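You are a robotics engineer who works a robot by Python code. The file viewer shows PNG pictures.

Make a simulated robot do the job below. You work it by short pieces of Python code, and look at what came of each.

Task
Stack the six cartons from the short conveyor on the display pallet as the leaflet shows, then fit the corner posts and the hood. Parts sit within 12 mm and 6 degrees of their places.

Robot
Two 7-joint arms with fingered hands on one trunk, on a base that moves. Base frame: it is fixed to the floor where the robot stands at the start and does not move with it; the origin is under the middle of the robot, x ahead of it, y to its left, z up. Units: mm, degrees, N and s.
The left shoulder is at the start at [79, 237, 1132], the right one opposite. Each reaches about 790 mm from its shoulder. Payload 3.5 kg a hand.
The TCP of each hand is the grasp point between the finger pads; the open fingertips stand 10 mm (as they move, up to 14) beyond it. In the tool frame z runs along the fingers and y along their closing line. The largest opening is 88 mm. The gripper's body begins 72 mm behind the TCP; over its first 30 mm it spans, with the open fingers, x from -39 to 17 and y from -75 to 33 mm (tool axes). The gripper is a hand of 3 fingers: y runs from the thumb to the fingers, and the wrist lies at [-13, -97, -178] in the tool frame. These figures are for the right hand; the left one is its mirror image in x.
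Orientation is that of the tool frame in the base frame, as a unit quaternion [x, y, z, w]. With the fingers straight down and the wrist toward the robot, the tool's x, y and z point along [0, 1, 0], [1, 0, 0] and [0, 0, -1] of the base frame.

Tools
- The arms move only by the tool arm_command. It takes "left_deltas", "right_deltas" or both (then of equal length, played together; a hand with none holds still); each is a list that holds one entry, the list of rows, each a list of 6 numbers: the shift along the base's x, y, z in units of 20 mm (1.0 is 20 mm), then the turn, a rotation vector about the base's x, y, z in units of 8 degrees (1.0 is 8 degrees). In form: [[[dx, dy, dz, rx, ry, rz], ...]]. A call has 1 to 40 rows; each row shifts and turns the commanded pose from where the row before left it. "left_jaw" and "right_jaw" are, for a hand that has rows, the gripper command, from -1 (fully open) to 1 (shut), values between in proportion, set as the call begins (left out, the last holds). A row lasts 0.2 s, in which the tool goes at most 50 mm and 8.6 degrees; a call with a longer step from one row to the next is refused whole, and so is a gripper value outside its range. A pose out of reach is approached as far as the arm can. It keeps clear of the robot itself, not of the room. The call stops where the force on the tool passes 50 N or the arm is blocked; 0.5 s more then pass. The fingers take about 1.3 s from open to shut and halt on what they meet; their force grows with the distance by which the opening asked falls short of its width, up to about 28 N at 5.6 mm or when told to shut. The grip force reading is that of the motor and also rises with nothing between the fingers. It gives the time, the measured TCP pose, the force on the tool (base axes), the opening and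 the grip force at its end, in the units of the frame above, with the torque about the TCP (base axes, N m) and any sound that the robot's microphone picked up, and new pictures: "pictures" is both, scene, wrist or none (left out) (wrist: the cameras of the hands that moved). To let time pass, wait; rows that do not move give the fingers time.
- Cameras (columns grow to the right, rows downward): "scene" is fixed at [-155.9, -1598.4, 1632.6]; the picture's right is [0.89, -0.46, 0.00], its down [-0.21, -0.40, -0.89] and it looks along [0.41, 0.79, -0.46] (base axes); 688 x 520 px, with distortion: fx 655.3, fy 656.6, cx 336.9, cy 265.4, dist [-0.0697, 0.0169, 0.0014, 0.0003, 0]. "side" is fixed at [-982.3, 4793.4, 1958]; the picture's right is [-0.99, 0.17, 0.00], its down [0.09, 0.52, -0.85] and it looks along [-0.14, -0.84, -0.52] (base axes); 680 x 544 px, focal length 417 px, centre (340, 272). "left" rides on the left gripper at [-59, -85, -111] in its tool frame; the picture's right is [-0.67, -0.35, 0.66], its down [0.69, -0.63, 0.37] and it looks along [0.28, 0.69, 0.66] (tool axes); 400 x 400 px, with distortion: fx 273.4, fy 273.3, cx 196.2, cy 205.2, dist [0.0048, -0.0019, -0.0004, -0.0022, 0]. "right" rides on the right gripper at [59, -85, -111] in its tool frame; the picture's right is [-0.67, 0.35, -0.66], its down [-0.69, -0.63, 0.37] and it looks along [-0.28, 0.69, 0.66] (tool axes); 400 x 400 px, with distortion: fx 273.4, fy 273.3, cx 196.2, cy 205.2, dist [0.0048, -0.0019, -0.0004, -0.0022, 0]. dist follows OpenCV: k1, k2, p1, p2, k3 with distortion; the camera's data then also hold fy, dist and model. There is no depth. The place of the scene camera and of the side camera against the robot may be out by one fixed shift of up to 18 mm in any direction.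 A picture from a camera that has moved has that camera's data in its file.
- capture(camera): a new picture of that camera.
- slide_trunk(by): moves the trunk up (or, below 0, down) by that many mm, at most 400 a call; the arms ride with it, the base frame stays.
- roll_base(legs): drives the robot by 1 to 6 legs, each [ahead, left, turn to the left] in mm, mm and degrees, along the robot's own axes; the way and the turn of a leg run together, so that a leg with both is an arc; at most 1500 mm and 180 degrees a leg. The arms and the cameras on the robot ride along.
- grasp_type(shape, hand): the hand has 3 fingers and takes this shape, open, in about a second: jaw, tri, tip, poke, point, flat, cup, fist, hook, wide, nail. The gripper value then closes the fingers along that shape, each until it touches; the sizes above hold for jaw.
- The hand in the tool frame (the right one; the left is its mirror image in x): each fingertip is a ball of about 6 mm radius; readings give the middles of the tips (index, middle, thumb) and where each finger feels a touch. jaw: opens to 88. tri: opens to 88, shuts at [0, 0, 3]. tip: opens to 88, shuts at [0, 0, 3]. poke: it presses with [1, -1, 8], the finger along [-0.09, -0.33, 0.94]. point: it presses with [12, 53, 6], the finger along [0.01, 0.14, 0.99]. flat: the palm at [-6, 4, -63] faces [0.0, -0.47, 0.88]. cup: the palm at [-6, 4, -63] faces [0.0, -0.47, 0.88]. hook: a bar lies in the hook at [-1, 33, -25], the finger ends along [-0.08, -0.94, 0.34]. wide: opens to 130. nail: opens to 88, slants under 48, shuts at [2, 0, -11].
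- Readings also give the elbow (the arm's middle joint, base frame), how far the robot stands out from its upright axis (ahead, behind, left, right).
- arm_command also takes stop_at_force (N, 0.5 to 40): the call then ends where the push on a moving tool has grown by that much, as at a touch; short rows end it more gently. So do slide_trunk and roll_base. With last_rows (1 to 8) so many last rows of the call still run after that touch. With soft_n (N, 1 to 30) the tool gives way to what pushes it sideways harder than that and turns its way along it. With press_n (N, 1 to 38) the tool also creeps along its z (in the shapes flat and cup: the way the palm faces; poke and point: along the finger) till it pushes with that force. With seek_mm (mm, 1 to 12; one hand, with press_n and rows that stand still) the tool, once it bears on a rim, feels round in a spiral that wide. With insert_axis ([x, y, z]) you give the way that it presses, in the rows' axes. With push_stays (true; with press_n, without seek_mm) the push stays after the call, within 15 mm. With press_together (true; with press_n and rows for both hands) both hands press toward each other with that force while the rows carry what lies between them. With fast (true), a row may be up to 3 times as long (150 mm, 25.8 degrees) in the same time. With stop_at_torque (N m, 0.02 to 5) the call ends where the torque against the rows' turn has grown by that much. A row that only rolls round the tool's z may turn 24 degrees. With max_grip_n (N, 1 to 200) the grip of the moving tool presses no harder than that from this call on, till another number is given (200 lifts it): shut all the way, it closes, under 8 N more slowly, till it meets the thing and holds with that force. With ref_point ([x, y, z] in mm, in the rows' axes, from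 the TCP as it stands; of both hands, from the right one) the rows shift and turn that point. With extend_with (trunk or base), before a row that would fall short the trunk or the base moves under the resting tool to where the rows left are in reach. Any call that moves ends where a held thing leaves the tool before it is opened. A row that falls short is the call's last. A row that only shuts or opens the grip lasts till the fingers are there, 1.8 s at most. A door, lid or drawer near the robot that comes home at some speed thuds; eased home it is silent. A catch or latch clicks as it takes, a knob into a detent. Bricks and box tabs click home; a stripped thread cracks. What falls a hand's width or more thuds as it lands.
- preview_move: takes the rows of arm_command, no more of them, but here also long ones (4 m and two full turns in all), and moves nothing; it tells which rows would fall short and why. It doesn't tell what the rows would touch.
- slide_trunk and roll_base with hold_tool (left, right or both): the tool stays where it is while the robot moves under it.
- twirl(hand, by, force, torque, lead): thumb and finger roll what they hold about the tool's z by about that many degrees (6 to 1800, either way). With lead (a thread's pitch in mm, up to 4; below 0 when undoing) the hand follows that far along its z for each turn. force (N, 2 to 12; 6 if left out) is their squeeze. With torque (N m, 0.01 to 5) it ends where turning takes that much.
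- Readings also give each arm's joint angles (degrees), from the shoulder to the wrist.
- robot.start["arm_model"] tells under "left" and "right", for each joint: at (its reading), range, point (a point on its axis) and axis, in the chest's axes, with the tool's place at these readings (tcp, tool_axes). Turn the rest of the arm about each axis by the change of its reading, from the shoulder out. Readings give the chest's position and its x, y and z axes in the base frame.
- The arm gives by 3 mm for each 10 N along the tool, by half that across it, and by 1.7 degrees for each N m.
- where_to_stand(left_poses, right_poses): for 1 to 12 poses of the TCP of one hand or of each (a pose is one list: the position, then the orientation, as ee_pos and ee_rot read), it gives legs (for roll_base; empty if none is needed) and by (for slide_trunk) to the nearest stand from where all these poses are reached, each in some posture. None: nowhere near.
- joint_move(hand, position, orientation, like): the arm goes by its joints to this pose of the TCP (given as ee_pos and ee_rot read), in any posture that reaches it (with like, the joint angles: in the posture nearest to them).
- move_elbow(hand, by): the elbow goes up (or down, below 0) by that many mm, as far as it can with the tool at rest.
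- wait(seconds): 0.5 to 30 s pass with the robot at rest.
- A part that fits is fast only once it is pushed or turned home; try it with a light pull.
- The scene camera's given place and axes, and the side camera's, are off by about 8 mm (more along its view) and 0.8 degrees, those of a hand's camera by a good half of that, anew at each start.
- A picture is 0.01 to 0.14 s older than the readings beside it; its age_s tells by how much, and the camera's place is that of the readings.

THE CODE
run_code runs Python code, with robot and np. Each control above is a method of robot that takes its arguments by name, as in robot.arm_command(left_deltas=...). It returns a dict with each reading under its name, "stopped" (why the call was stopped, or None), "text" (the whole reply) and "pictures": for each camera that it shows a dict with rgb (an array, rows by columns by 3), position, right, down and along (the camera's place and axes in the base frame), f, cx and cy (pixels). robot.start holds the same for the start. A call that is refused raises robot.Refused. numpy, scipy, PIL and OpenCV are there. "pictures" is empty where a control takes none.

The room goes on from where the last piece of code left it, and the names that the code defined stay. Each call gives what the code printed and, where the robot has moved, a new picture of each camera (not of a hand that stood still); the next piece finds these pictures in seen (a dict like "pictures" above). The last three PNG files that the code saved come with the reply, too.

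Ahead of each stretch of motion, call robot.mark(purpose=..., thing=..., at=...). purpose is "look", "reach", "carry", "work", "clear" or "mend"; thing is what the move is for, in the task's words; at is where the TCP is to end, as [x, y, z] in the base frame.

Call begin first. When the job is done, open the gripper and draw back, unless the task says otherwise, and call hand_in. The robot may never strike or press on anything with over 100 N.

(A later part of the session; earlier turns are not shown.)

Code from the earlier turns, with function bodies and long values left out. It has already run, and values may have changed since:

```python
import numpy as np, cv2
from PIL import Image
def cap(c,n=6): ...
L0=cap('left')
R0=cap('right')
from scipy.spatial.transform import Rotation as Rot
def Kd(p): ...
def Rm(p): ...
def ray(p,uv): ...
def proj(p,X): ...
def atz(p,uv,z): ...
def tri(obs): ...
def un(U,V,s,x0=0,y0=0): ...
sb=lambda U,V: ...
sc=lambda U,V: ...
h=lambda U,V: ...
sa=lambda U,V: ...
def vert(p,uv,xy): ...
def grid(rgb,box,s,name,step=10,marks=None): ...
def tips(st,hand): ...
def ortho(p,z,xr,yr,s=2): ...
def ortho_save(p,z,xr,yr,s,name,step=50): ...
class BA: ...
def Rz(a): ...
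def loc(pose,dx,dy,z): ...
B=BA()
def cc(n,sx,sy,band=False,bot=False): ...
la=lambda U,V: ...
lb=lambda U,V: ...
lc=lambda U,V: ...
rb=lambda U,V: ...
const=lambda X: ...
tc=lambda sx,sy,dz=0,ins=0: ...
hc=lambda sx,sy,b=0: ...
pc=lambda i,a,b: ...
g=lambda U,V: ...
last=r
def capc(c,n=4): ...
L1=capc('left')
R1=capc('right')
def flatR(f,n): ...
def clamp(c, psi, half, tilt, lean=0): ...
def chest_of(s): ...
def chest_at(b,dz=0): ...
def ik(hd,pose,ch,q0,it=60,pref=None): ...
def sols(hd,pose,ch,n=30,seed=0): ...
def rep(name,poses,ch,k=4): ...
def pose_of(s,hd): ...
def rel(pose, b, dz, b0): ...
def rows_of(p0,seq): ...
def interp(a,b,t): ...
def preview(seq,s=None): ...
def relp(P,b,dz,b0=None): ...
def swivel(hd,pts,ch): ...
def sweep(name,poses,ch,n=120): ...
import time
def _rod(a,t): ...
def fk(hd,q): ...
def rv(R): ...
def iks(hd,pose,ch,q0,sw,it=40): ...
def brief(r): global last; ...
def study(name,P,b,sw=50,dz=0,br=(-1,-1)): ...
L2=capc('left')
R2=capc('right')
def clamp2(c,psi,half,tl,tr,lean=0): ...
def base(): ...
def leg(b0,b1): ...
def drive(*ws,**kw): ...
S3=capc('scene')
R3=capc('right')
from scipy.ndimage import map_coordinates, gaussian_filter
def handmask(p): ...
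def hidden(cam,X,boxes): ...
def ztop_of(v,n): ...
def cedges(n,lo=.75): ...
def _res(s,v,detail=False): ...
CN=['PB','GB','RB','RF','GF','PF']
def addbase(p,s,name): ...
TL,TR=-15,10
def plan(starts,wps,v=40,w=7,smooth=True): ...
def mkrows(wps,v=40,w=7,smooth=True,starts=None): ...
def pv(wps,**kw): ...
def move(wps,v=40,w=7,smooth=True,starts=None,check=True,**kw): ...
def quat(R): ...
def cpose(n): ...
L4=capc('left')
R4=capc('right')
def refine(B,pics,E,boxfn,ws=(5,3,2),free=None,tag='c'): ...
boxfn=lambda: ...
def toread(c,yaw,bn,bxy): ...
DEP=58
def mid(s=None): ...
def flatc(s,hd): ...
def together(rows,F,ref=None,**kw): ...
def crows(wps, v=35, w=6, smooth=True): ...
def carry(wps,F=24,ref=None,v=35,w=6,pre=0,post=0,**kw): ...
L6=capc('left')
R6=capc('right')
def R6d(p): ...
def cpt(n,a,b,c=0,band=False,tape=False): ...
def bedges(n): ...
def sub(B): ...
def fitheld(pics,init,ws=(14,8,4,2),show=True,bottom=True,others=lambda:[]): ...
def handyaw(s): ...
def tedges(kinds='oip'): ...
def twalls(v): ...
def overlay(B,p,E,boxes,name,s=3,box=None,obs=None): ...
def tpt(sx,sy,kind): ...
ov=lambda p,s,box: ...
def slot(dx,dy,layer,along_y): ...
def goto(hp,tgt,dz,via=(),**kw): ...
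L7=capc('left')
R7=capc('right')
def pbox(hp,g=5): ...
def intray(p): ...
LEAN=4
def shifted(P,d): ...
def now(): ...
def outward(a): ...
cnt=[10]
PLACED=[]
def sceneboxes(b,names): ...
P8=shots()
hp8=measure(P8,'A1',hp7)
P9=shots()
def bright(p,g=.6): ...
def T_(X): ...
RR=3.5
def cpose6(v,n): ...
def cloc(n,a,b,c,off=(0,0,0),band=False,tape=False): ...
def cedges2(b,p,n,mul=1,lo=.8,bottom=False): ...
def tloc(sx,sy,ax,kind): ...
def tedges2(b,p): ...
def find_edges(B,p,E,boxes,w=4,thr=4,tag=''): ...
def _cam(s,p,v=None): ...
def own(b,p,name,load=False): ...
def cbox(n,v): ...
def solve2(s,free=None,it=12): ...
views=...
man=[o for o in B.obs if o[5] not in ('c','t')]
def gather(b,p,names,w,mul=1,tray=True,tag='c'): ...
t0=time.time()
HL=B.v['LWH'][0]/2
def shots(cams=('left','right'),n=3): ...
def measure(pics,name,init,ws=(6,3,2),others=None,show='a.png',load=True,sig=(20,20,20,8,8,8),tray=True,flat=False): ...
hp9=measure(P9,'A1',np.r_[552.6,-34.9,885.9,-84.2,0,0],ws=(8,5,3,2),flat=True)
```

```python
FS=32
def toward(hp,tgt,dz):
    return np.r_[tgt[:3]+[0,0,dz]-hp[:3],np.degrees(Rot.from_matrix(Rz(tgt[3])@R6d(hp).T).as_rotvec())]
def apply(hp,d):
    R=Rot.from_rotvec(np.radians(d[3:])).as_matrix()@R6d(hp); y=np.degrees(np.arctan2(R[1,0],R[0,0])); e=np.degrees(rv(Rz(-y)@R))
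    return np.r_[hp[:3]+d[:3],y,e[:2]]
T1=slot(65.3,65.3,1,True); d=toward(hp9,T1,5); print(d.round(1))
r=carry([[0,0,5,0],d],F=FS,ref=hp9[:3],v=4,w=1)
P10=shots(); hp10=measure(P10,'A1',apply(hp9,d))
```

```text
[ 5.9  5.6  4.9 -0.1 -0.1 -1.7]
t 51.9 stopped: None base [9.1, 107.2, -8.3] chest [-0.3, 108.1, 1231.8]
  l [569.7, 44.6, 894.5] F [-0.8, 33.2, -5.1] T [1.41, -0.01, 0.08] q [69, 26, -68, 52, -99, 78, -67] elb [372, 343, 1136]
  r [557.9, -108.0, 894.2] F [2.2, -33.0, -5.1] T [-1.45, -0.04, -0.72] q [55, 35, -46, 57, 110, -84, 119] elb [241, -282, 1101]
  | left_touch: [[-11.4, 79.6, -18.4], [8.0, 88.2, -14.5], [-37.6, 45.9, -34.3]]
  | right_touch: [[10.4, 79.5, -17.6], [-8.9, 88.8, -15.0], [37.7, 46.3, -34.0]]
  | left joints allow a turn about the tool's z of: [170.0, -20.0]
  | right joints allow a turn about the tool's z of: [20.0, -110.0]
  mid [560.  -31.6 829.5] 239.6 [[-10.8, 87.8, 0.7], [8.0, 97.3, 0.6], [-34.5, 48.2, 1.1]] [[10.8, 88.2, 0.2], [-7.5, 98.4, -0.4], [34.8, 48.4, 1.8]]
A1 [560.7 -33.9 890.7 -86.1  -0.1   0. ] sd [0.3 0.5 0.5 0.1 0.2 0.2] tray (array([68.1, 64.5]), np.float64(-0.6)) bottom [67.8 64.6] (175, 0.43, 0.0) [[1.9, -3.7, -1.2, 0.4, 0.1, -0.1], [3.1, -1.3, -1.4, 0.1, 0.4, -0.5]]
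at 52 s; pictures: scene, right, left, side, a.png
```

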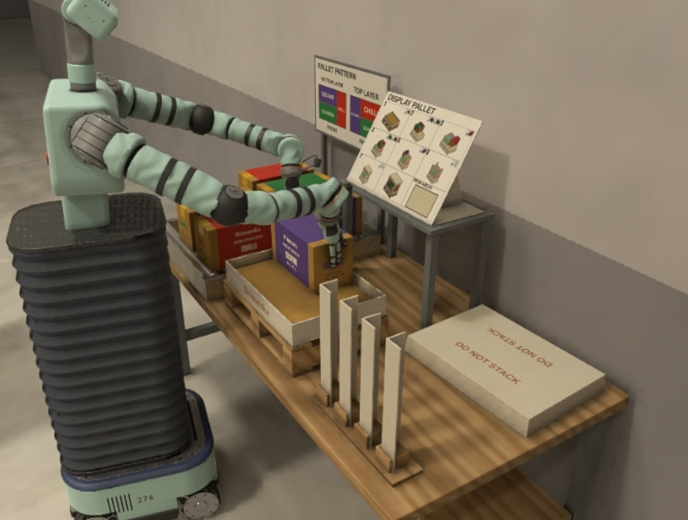

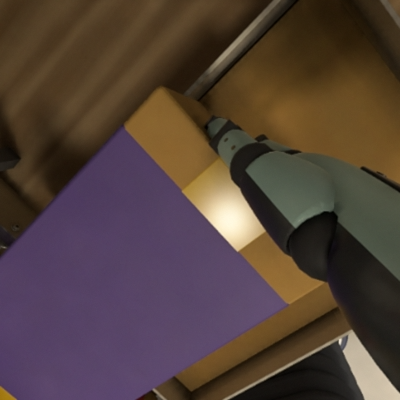

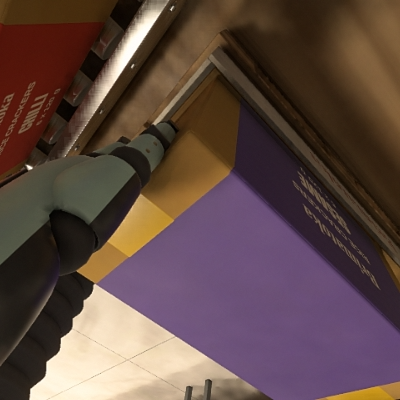

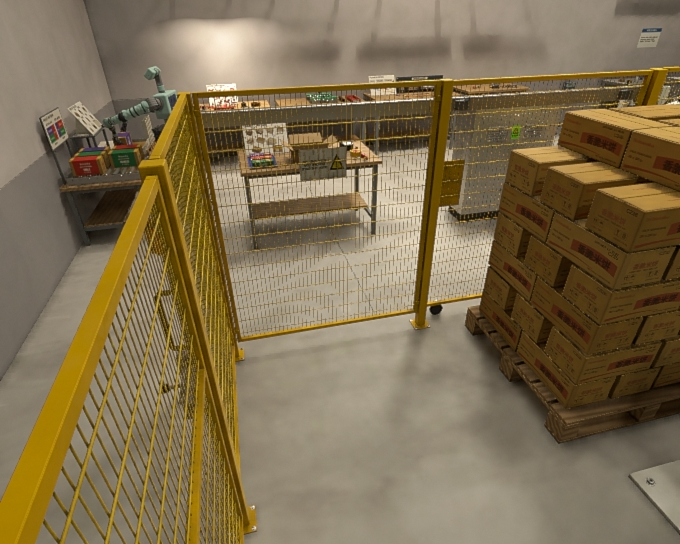

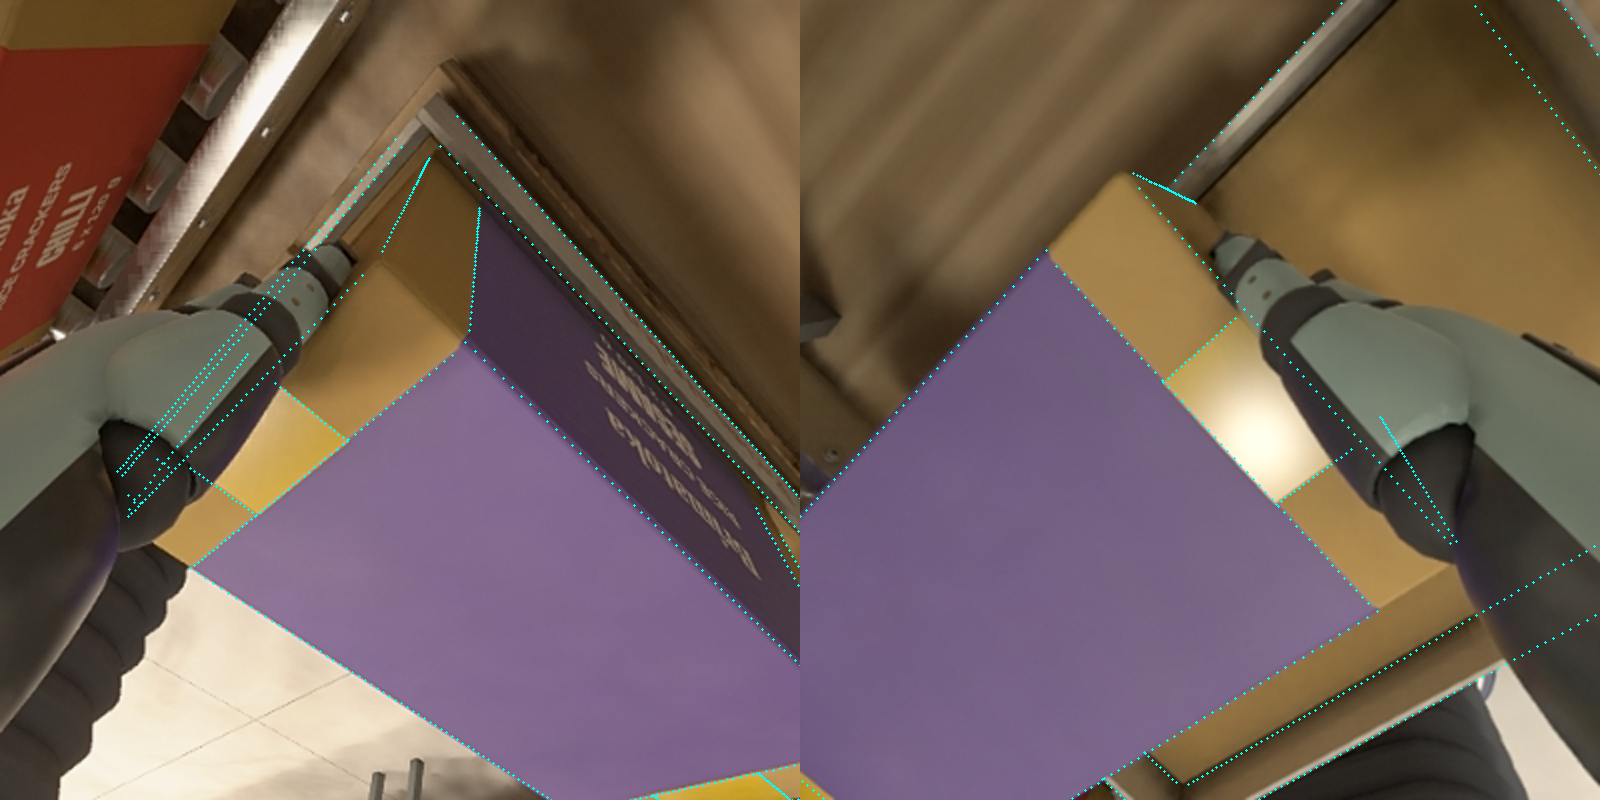

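```python
d=toward(hp10,T1,0); d[3:5]=0; print(d.round(1))
r=carry([np.r_[d[:2],-1.5,d[3:]],d+[0,0,-2,0,0,0]],F=FS,ref=hp10[:3],v=2.5,w=.5)
P11=shots(); hp11=measure(P11,'A1',apply(hp10,d),flat=True)
```

```text
[-2.9  0.5 -5.1  0.   0.   0.6]
t 53.6 stopped: None base [9.1, 107.2, -8.3] chest [-2.1, 110.5, 1231.3]
  l [565.0, 46.1, 889.4] F [-1.6, 31.7, 3.0] T [1.68, 0.06, -0.14] q [68, 26, -69, 52, -99, 78, -66] elb [371, 344, 1133]
  r [555.5, -106.5, 889.3] F [0.1, -32.8, 1.5] T [-1.75, -0.02, -0.59] q [55, 35, -46, 57, 110, -83, 118] elb [243, -282, 1099]
  | left_touch: [[-9.9, 79.1, -18.4], [10.0, 87.2, -13.4], [-26.8, 27.0, -44.4]]
  | right_touch: [[10.2, 78.7, -18.5], [-9.2, 87.9, -14.7], [35.9, 45.5, -33.7]]
  | left joints allow a turn about the tool's z of: [170.0, -20.0]
  | right joints allow a turn about the tool's z of: [20.0, -110.0]
  mid [556.8 -30.  824.9] 240.8 [[-8.9, 87.6, 0.5], [9.4, 96.0, 0.2], [-34.2, 48.8, 1.1]] [[9.9, 87.9, 0.3], [-8.9, 96.9, 0.2], [34.1, 49.2, 1.5]]
A1 [555.1 -32.9 886.2 -85.2  -0.1   0.1] sd [0.3 0.4 0.4 0.1 0.1 0.1] tray (array([62.6, 66. ]), np.float64(0.3)) bottom [62.4 66.2] (162, 0.35, 0.0) [[-0.6, -0.7, 0.5, 0.3, -0.2, -0.1], [3.8, 0.3, -1.3, -0.1, 0.3, -0.2]]
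at 54 s; pictures: scene, right, left, side, a.png
```

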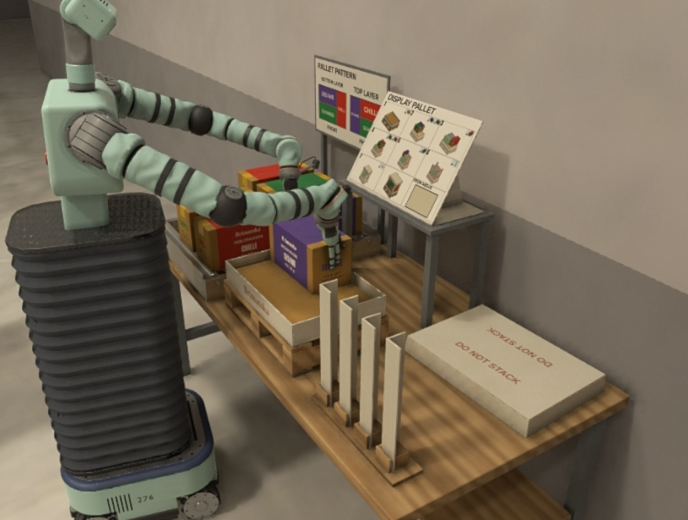

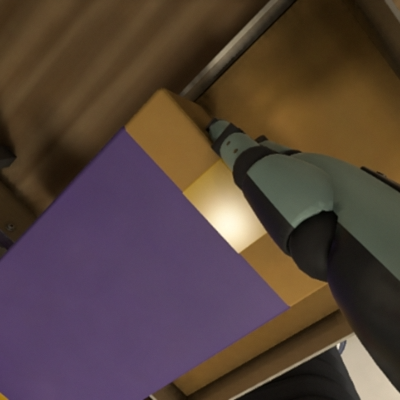

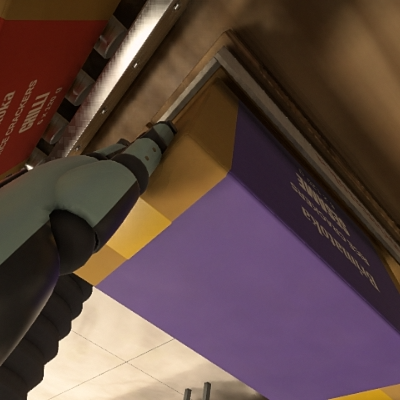

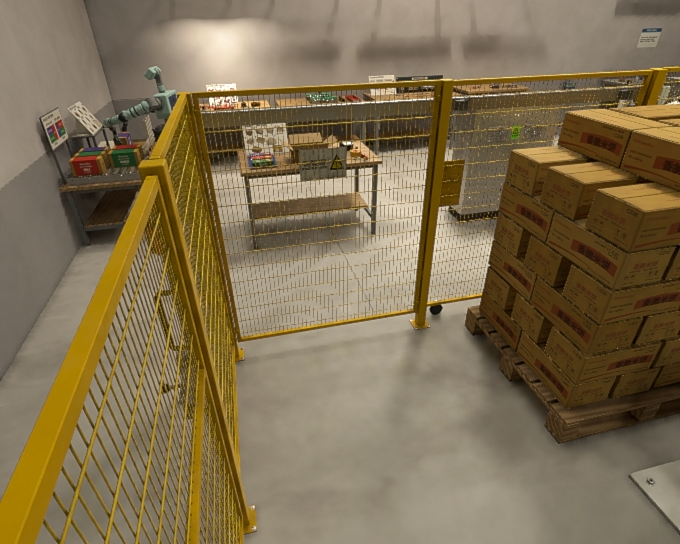

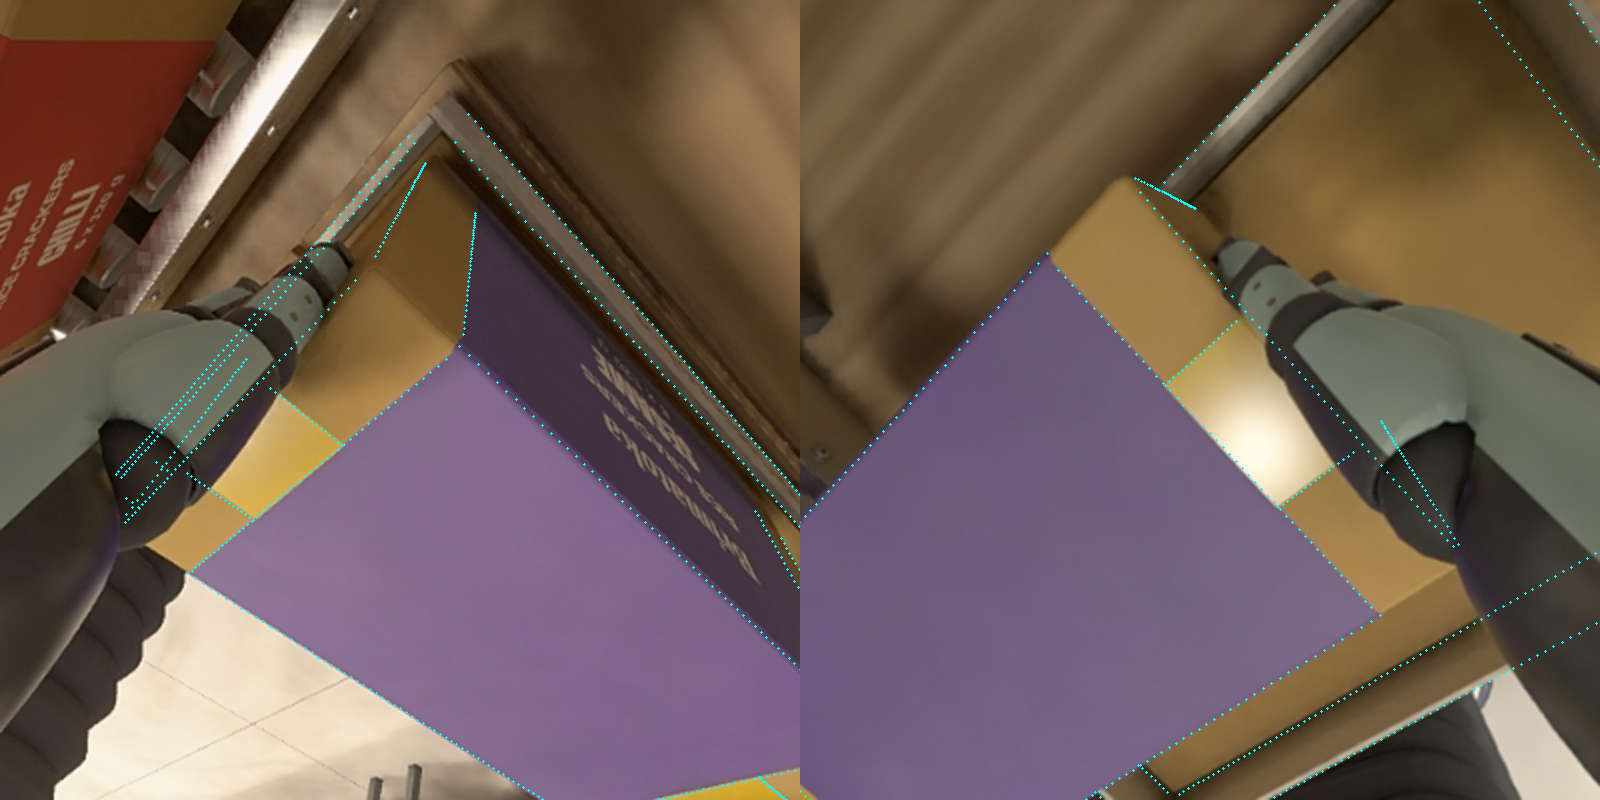

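```python
B.par('A1',np.r_[hp11[:2],hp11[3]]); B.par('z_A1',885.6); PLACED=['A1']; CN.remove('PF')
def release(rise,then=(),out=24,v=35):
    N=now(); o=outward(out); w1=shifted(N,o); w2=shifted(w1,[0,0,rise])
    r1,p1=mkrows([w1],v=9,smooth=False); r2,p2=mkrows([w2]+list(then),v=v,starts=w1)
    rows={k:[r1[k][0]+r2[k][0]] for k in r1}
    t=robot.preview_move(**rows)['text']
    if 'every row is in reach' not in t: raise RuntimeError(t)
    r=robot.arm_command(**rows); brief(r); return r
c,yaw=cpose('GF'); bP=np.array([-10,189,55.])
hov=clamp2(c+[0,0,100],yaw+90,HL+11,TL,TR,LEAN)
hv=relp(hov,bP,0)
robot.mark(purpose='clear',thing='sesame carton (purple)',at=hv['right'][0].round().tolist())
r=release(100,[hv])
robot.mark(purpose='reach',thing='seaweed carton (green), near row',at=hov['right'][0].round().tolist())
P12=shots()
r=drive(bP)
```

```text
t 57.6 stopped: None base [9.1, 107.2, -8.3] chest [-0.6, 108.2, 1230.7]
  l [379.5, -103.9, 1001.0] F [-0.4, -0.5, -0.1] T [-0.01, 0.02, 0.01] q [71, 21, -70, 105, -143, 73, 30] elb [372, 312, 1137]
  r [458.0, -259.0, 1003.5] F [0.1, -0.2, -0.3] T [0.0, 0.0, -0.01] q [57, 55, -42, 56, 147, -125, 100] elb [205, -356, 1165]
  | left joints allow a turn about the tool's z of: [70.0, -140.0]
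  | right joints allow a turn about the tool's z of: [30.0, -90.0]
t 60.7 stopped: None base [-11.2, 188.6, 56.1] chest [-15.2, 182.2, 1231.0]
  l [341.2, 433.5, 1001.7] F [-1.2, -0.5, -0.3] T [-0.03, 0.03, 0.01] q [71, 21, -70, 105, -143, 73, 30] elb [-40, 601, 1141]
  r [515.7, 436.7, 1003.7] F [0.3, 0.6, -0.8] T [-0.01, 0.0, 0.03] q [57, 54, -42, 56, 147, -125, 100] elb [493, 168, 1162]
at 61 s; pictures: scene, right, left, side
```

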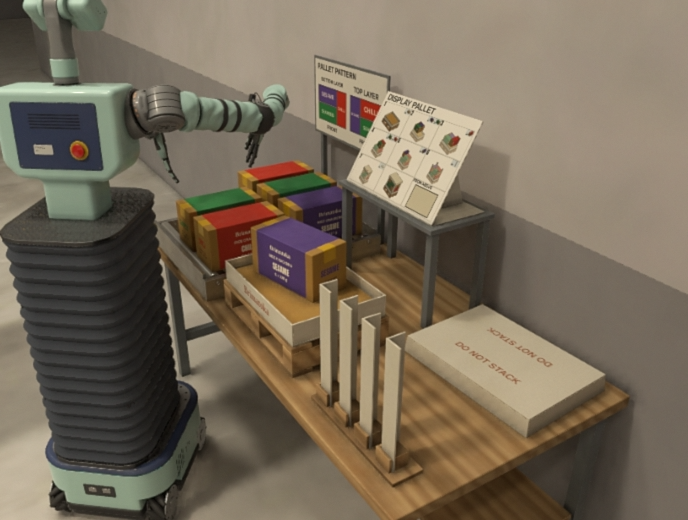

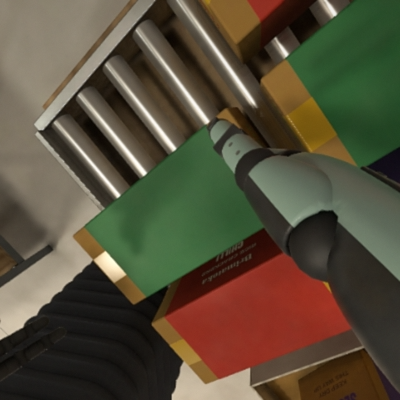

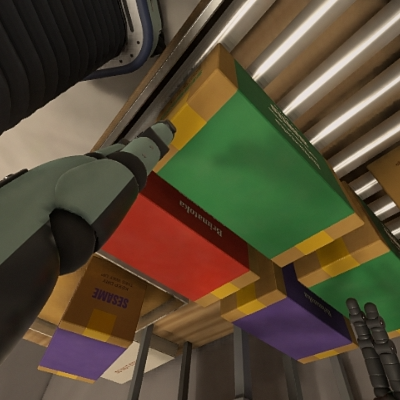

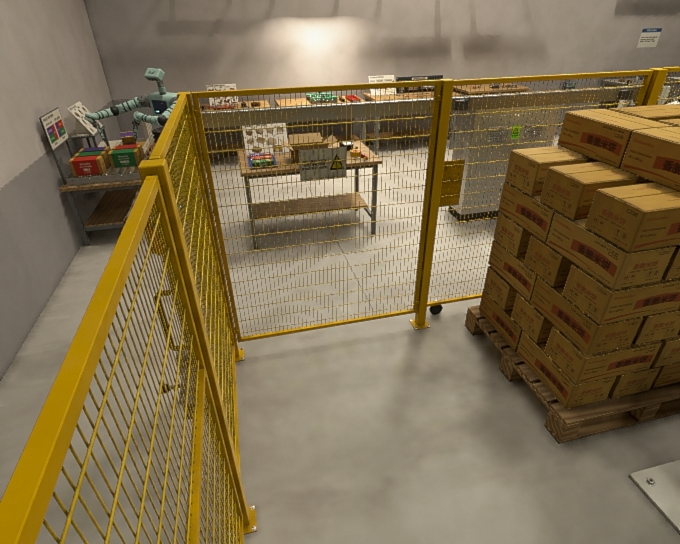

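```python
def six(n): o,R=cpose6(B.v,n); return np.r_[o,B.v[n][2] if len(B.v[n])==3 else B.v[n][3],0,0]
S13=capc('scene')
a1=measure(P12+[S13],'A1',six('A1'),load=False,flat=True,show='b.png')
def locate(name,init=None,ws=(6,3,2),show='a.png'):
    P=shots(); oth=[n for n in CN+PLACED if n!=name]
    b=sub(B); b.par('h',six(name) if init is None else init,(20,20,1.5,8,.2,.2))
    for p in P: own(b,p,p['own'],False)
    for w in ws:
        bx=[cbox(n,b.v) for n in oth+['h']]; EE=[cedges2(b,p,'h',2) for p in P]
        b.obs=sum([find_edges(b,p,e,bx,w) for p,e in zip(P,EE)],[]); b.solve(['h']+[p['own'] for p in P])
    if show: Image.fromarray(np.hstack([overlay(b,bright(p,.75),e+sum([cedges2(b,p,n) for n in oth],[]),bx,None,2) for p,e in zip(P,EE)])).save(show)
    print(name,b.v['h'].round(1),'was',six(name).round(1),b.stat,[b.v[p['own']].round(1).tolist() for p in P]); return b.v['h']
g=locate('GF')
```

```text
A1 [556.3 -30.5 886.  -86.5  -0.   -0.2] sd [0.5 0.5 0.4 0.2 0.1 0.1] tray (array([64. , 68.3]), np.float64(-1.0)) bottom [63.9 68. ] (260, 0.37, 0.0) [[-1.6, 0.4, 0.1, 0.0, 0.2, 0.1], [0.3, 2.2, -3.2, 0.3, 0.0, 0.1]]
GF [434.9 425.2 836.5   4.4  -0.1   0.1] was [432.9 423.5 835.6   4.4   0.    0. ] (179, 0.26, 0.0) [[-0.3, -0.3, 1.4, -0.1, 0.1, -0.1], [-0.8, -0.2, -1.0, -0.0, 0.1, 0.0]]
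at 61 s; pictures: b.png, a.png
```

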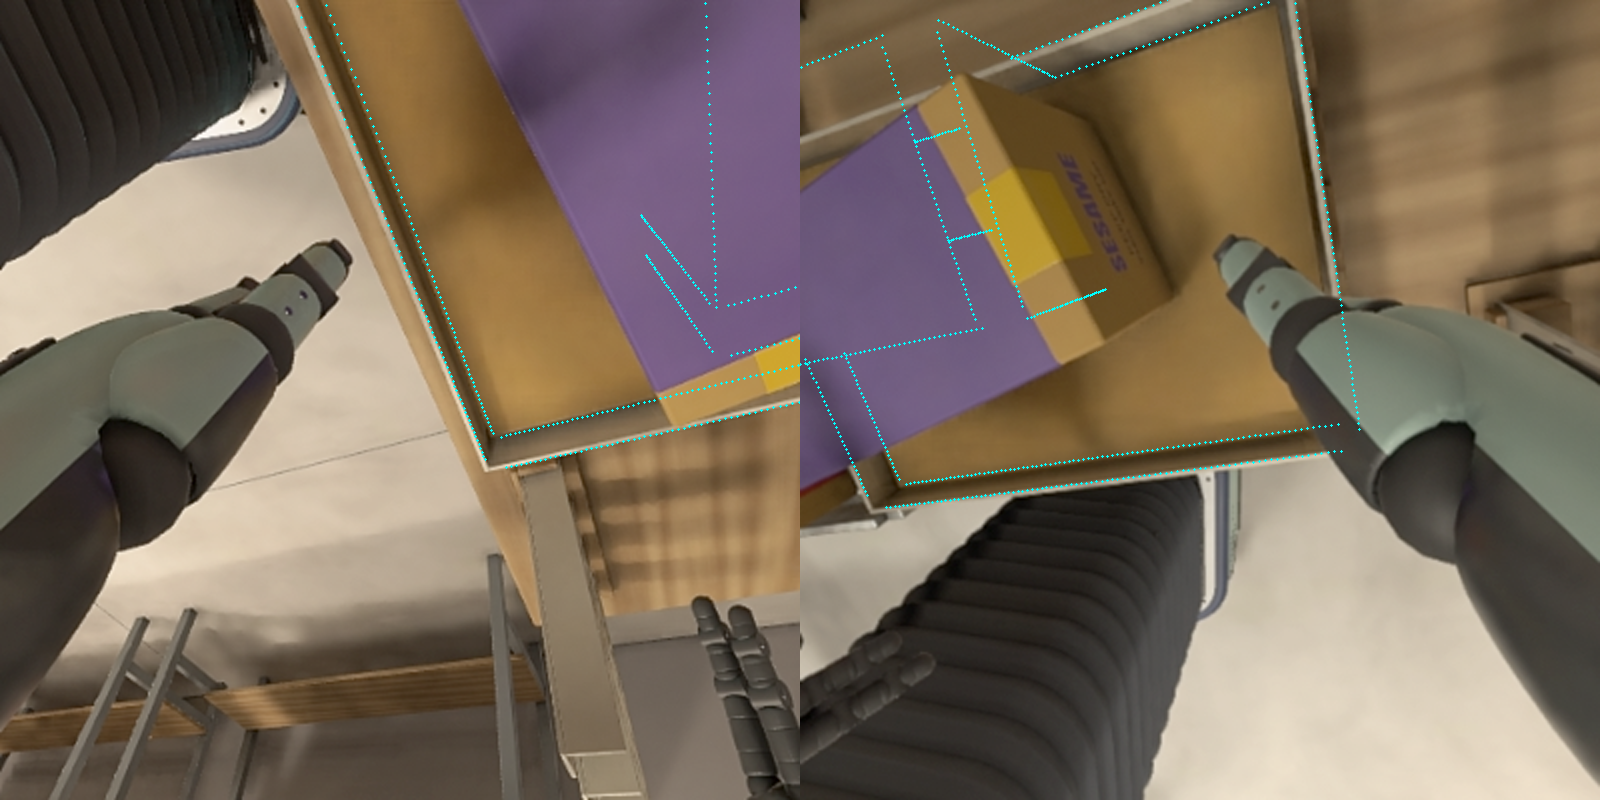

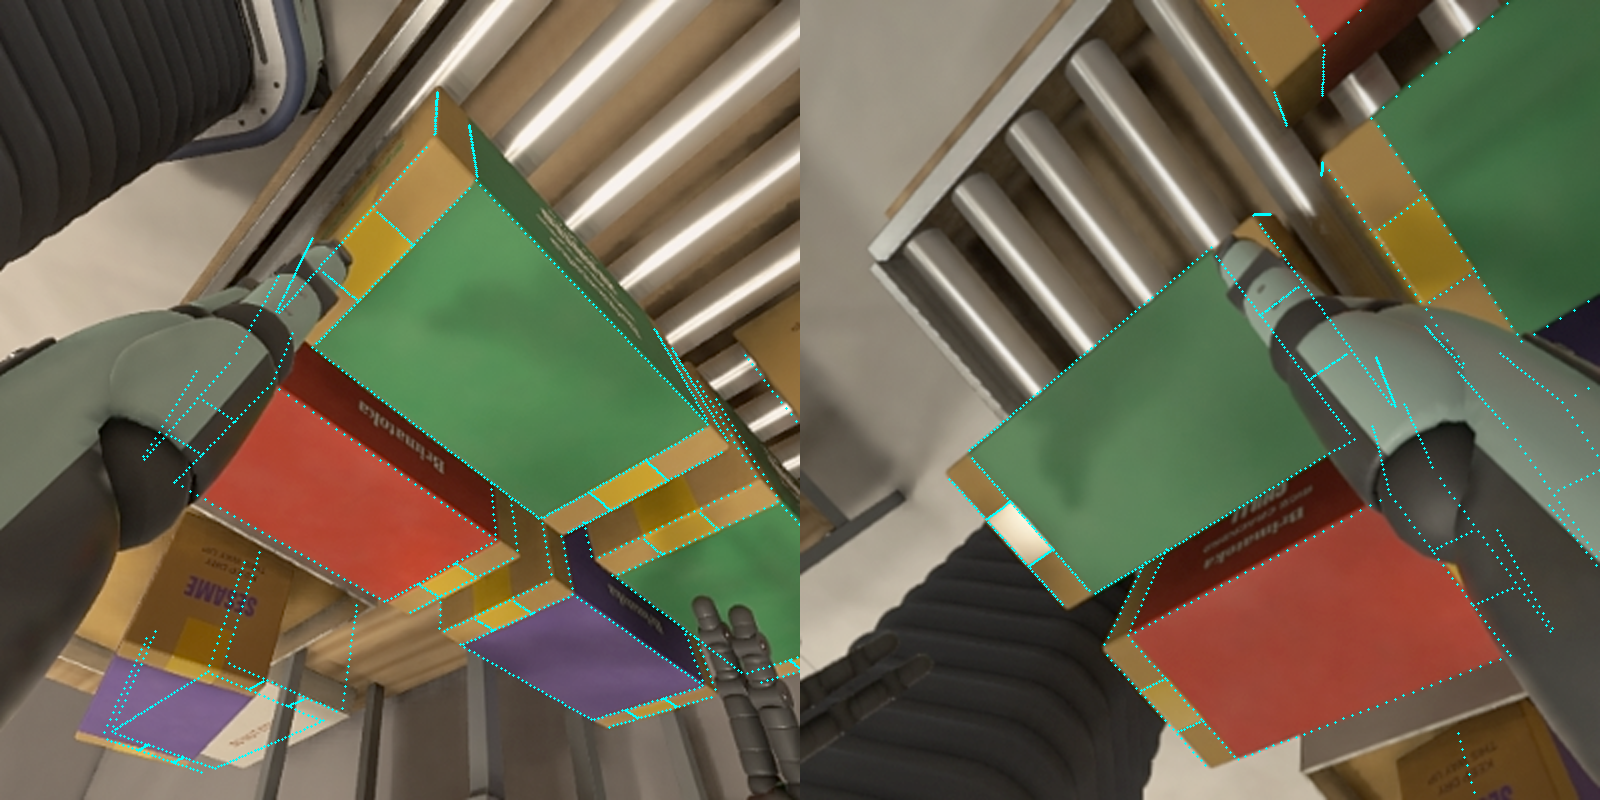

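```python
print(mid(),[ (h_,(pose_of(P12[0]['st'],h_)[0]-hv[h_][0]).round(1),np.degrees(rv(pose_of(P12[0]['st'],h_)[1]@hv[h_][1].T)).round(1)) for h_ in hv])
cam=B.cam(P12[1])
q=[atz(cam,un(U-800,V,2),885.6) for U,V in [(918,105),(1060,365)]]; print(q)
dv=q[0]-q[1]; yaw=np.degrees(np.arctan2(dv[1],dv[0]))-90; cen=(q[0]+q[1])/2-Rz(yaw)@[HL-27.7,0,0]
a1=measure(P12+[S13],'A1',np.r_[cen,yaw,0,0],load=False,flat=True,show='b.png')
```

```text
(array([428.32458675, 433.00435399, 934.02763424]), np.float64(249.5795271327639)) [('left', array([ -1.7, -15.1,  -0.3]), array([-3.2, -1.7, -0.6])), ('right', array([-0.9, 15.4,  1. ]), array([3.3, 1.7, 1.7]))]
[array([ 599.28945396, -139.95021743,  885.6       ]), array([ 479.062324  , -176.96355641,  885.6       ])]
A1 [506.8 -59.3 886.  -72.4   0.4  -0.2] sd [0.2 0.2 0.2 0.1 0.1 0.1] tray (array([12.4, 43.4]), np.float64(13.1)) bottom [13.4 43.1] (445, 0.46, 0.0) [[-0.8, 0.2, -3.2, 0.1, 0.3, 0.2], [1.6, 1.5, -3.1, 0.3, 0.2, -0.0]]
at 61 s; pictures: b.png
```

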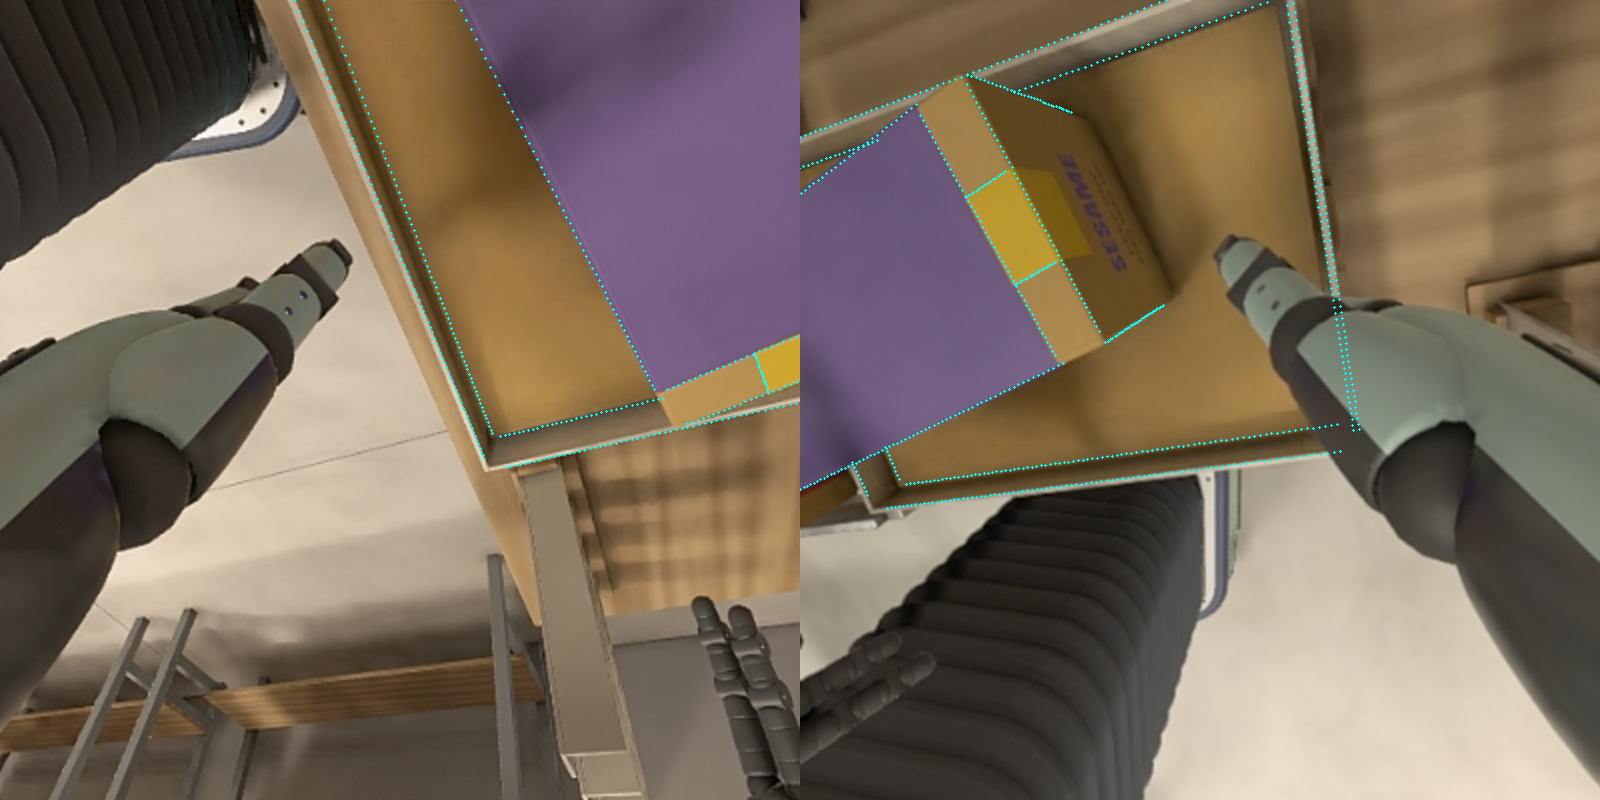

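```python
B.par('A1',np.r_[a1[:2],a1[3]])
G=clamp2(a1[:3]-[0,0,DEP],a1[3]+90,HL+10,TL,TR,LEAN)
robot.mark(purpose='mend',thing='sesame carton (purple), dragged out of place',at=G['right'][0].round().tolist())
r=drive((9,107,-8))
r=move([clamp2(a1[:3]+[0,0,40],a1[3]+90,HL+13,TL,TR,LEAN)],v=30,w=6)
a1=locate('A1'); print(mid())
```

```text
t 64.0 stopped: None base [10.5, 105.1, -7.4] chest [0.9, 106.9, 1231.2]
  l [384.6, -99.5, 1001.3] F [0.1, 0.2, -0.7] T [0.01, 0.02, 0.0] q [71, 21, -70, 105, -143, 73, 30] elb [371, 315, 1137]
  r [466.8, -253.3, 1002.7] F [0.1, 0.2, -0.7] T [0.03, 0.01, -0.03] q [57, 54, -42, 56, 147, -125, 100] elb [217, -355, 1160]
t 66.6 stopped: None base [10.5, 105.2, -7.4] chest [0.9, 106.9, 1231.2]
  l [491.7, 43.0, 991.6] F [-0.4, 0.3, 0.4] T [-0.01, -0.04, 0.01] q [68, 43, -66, 96, -108, 70, -21] elb [362, 433, 1169]
  r [525.0, -159.8, 993.8] F [-0.3, -0.4, 0.4] T [0.03, 0.0, -0.03] q [59, 48, -43, 65, 130, -103, 115] elb [237, -332, 1148]
  | left joints allow a turn about the tool's z of: [60.0, -320.0]
  | right joints allow a turn about the tool's z of: [40.0, -120.0]
   err l [-1.2  0.2  0. ] [ 0.1 -0.2  0.1]
   err r [-1.2 -0.2  0.9] [ 0.1 -0.2  0. ]
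A1 [507.9 -60.1 885.5 -72.6   0.    0.1] was [506.8 -59.3 885.6 -72.4   0.    0. ] (214, 0.36, 0.0) [[-0.0, -0.5, 0.6, -0.1, 0.1, 0.0], [-0.1, 0.1, -0.8, -0.0, -0.1, -0.0]]
(array([505.81311992, -59.16915178, 926.46442833]), np.float64(287.0903556009163))
at 67 s; pictures: scene, right, left, side, a.png
```

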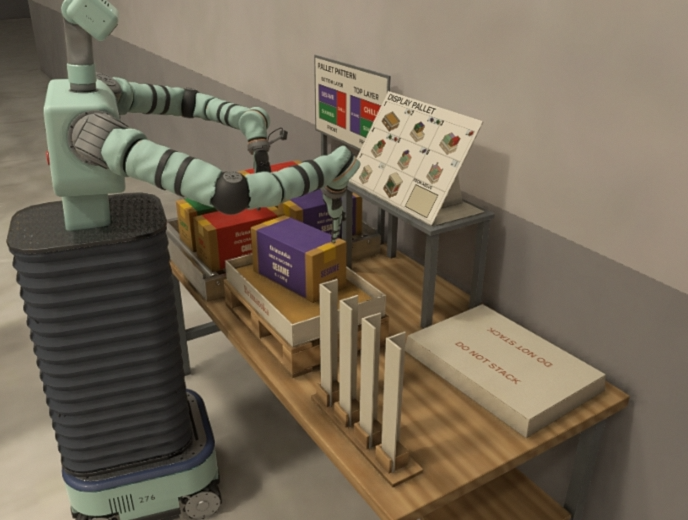

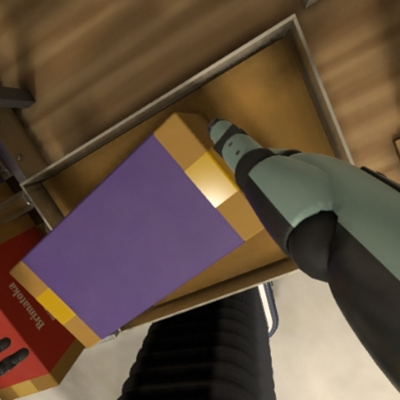

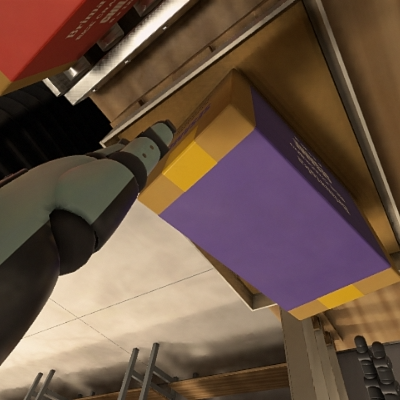

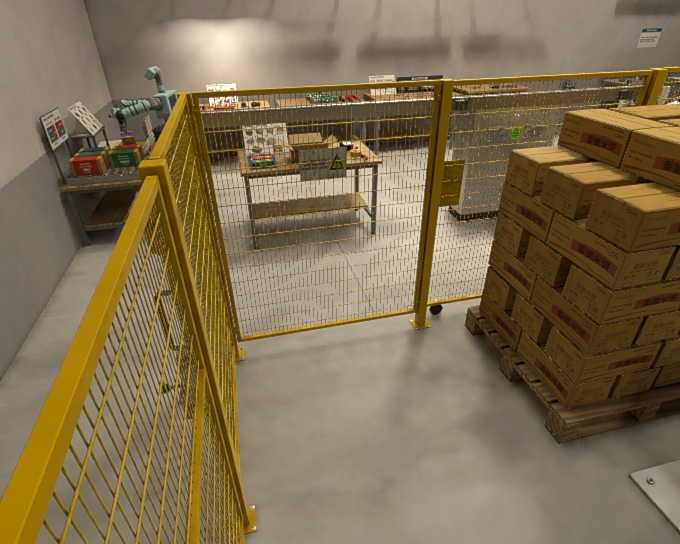

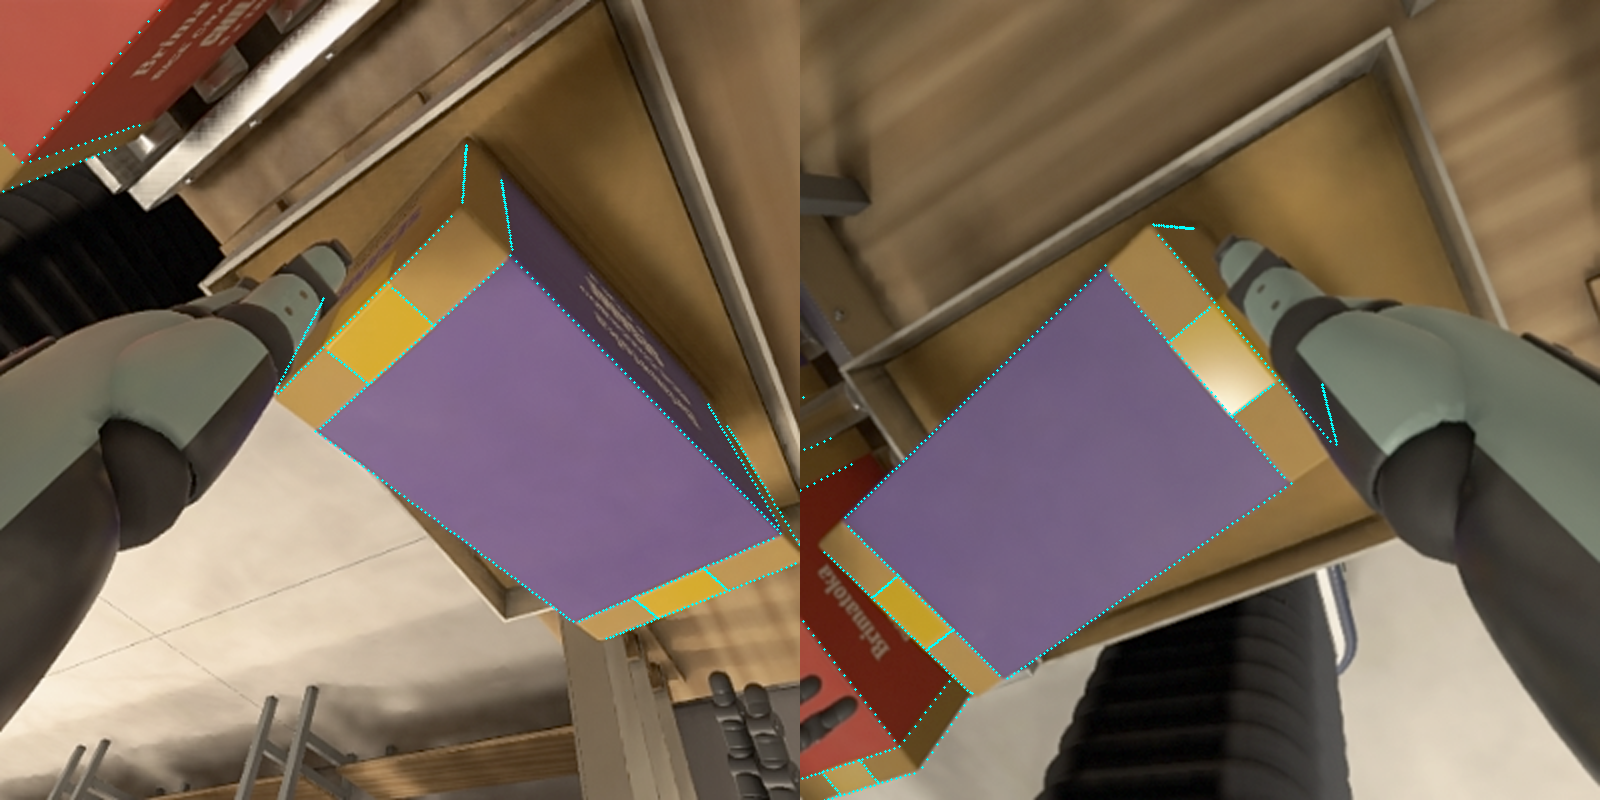

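```python
def grab(hp,clear=9,dep=None,F=None,tl=None,tr=None):
    dep=dep or DEP; tl=TL if tl is None else tl; tr=TR if tr is None else tr; psi=hp[3]+90
    W=[clamp2(hp[:3]+[0,0,18],psi,HL+clear,tl,tr,LEAN),clamp2(hp[:3]-[0,0,dep-8],psi,HL+clear-1,tl,tr,LEAN),clamp2(hp[:3]-[0,0,dep],psi,HL+1,tl,tr,LEAN)]
    if mid()[0][2]<hp[2]+30: W=W[1:]
    move(W,v=16,w=3)
    return together([[0]*6]*9,F or FS)
def rel_in_hand(hp): return (Rz(-hp[3])@(hp[:3]-mid()[0])).round(1)
grab(a1)
P=shots(); hp=measure(P,'A1',a1,flat=True,show=None); print('in hand',rel_in_hand(hp))
d=toward(hp,T1,5); d[3:5]=0; print(d.round(1))
r=carry([[0,0,7,0],d],F=FS,ref=hp[:3],v=11,w=2)
P=shots(); hp=measure(P,'A1',apply(hp,d)); print('in hand',rel_in_hand(hp))
```

```text
t 68.6 stopped: None base [10.5, 105.2, -7.4] chest [0.8, 106.7, 1231.3]
  l [499.1, 29.4, 893.5] F [0.7, -0.4, 0.0] T [0.01, 0.03, 0.04] q [61, 35, -70, 84, -109, 62, -27] elb [353, 406, 1115]
  r [522.0, -149.3, 893.5] F [-0.8, 0.4, -0.8] T [0.0, 0.04, 0.02] q [53, 40, -44, 56, 120, -94, 104] elb [235, -302, 1105]
  | left joints allow a turn about the tool's z of: [50.0, -340.0]
  | right joints allow a turn about the tool's z of: [30.0, -90.0]
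   err l [ 1.3 -1.1  0.4] [ 0.   0.1 -0.1]
   err r [-1.4 -0.2 -0.9] [-0.2  0.1 -0.2]
t 70.9 stopped: None base [10.5, 105.2, -7.4] chest [0.4, 106.9, 1231.1]
  l [500.8, 13.2, 890.9] F [-8.0, 34.3, 2.1] T [1.2, 0.23, 0.27] q [64, 31, -71, 80, -111, 64, -24] elb [363, 381, 1118]
  r [521.1, -133.1, 892.7] F [7.2, -31.1, -2.1] T [-1.0, -0.18, -0.92] q [52, 40, -46, 62, 116, -91, 110] elb [232, -306, 1100]
  | left_touch: [[-10.1, 81.1, -18.2], [9.1, 89.1, -15.6], [-26.3, 26.2, -46.1]]
  | right_touch: [[11.2, 82.6, -22.7], [-9.0, 90.4, -18.0], [31.6, 41.0, -41.6]]
  | left joints allow a turn about the tool's z of: [50.0, -340.0]
  | right joints allow a turn about the tool's z of: [30.0, -100.0]
  mid [506.9 -61.5 827.4] 235.3 [[-10.1, 88.1, -0.8], [9.0, 98.2, -2.8], [-34.2, 48.9, -1.0]] [[10.8, 89.6, -4.9], [-9.0, 97.9, -4.5], [33.4, 48.3, -2.9]]
A1 [509.5 -63.1 884.9 -72.3  -0.    0.3] sd [0.4 0.4 0.3 0.1 0.1 0.1] tray (array([14.8, 39.4]), np.float64(13.2)) bottom [14.6 40. ] (204, 0.59, 0.0) [[-0.7, -2.5, 1.1, 0.3, -0.4, -0.1], [2.0, -3.1, 0.7, 0.7, 0.2, 0.0]]
in hand [ 2.3  1.9 57.5]
[ 48.3  29.8   5.7   0.    0.  -13.2]
t 73.2 stopped: None base [10.5, 105.2, -7.4] chest [2.3, 106.1, 1230.4]
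  l [563.7, 44.3, 894.6] F [-2.6, 33.3, -4.0] T [1.35, -0.01, 0.1] q [70, 26, -71, 52, -96, 78, -66] elb [374, 346, 1138]
  r [552.1, -108.5, 896.7] F [2.5, -32.9, -3.2] T [-1.28, -0.02, -0.82] q [54, 39, -48, 65, 108, -82, 124] elb [238, -301, 1102]
  | left_touch: [[-10.7, 79.0, -17.7], [8.1, 87.8, -13.7], [-35.9, 45.9, -33.6]]
  | right_touch: [[10.8, 78.7, -17.3], [-8.6, 87.4, -13.5], [38.6, 45.1, -33.8]]
  | left joints allow a turn about the tool's z of: [170.0, -20.0]
  | right joints allow a turn about the tool's z of: [30.0, -120.0]
  mid [553.8 -32.9 831.7] 242.4 [[-10.8, 88.5, -0.0], [7.8, 96.2, 0.5], [-34.1, 48.4, 0.7]] [[11.9, 88.6, 1.0], [-6.9, 97.1, 1.6], [35.2, 48.2, 2.3]]
A1 [556.4 -34.4 891.1 -85.7  -0.3  -0.1] sd [0.3 0.5 0.5 0.1 0.2 0.2] tray (array([63.8, 64.4]), np.float64(-0.2)) bottom [63.  64.1] (165, 0.37, 0.0) [[0.2, -0.3, -1.2, 0.1, 0.1, -0.1], [4.3, 0.2, -1.5, 0.0, 0.4, -0.2]]
in hand [ 1.7  2.5 59.4]
at 73 s; pictures: scene, right, left, side, a.png
```

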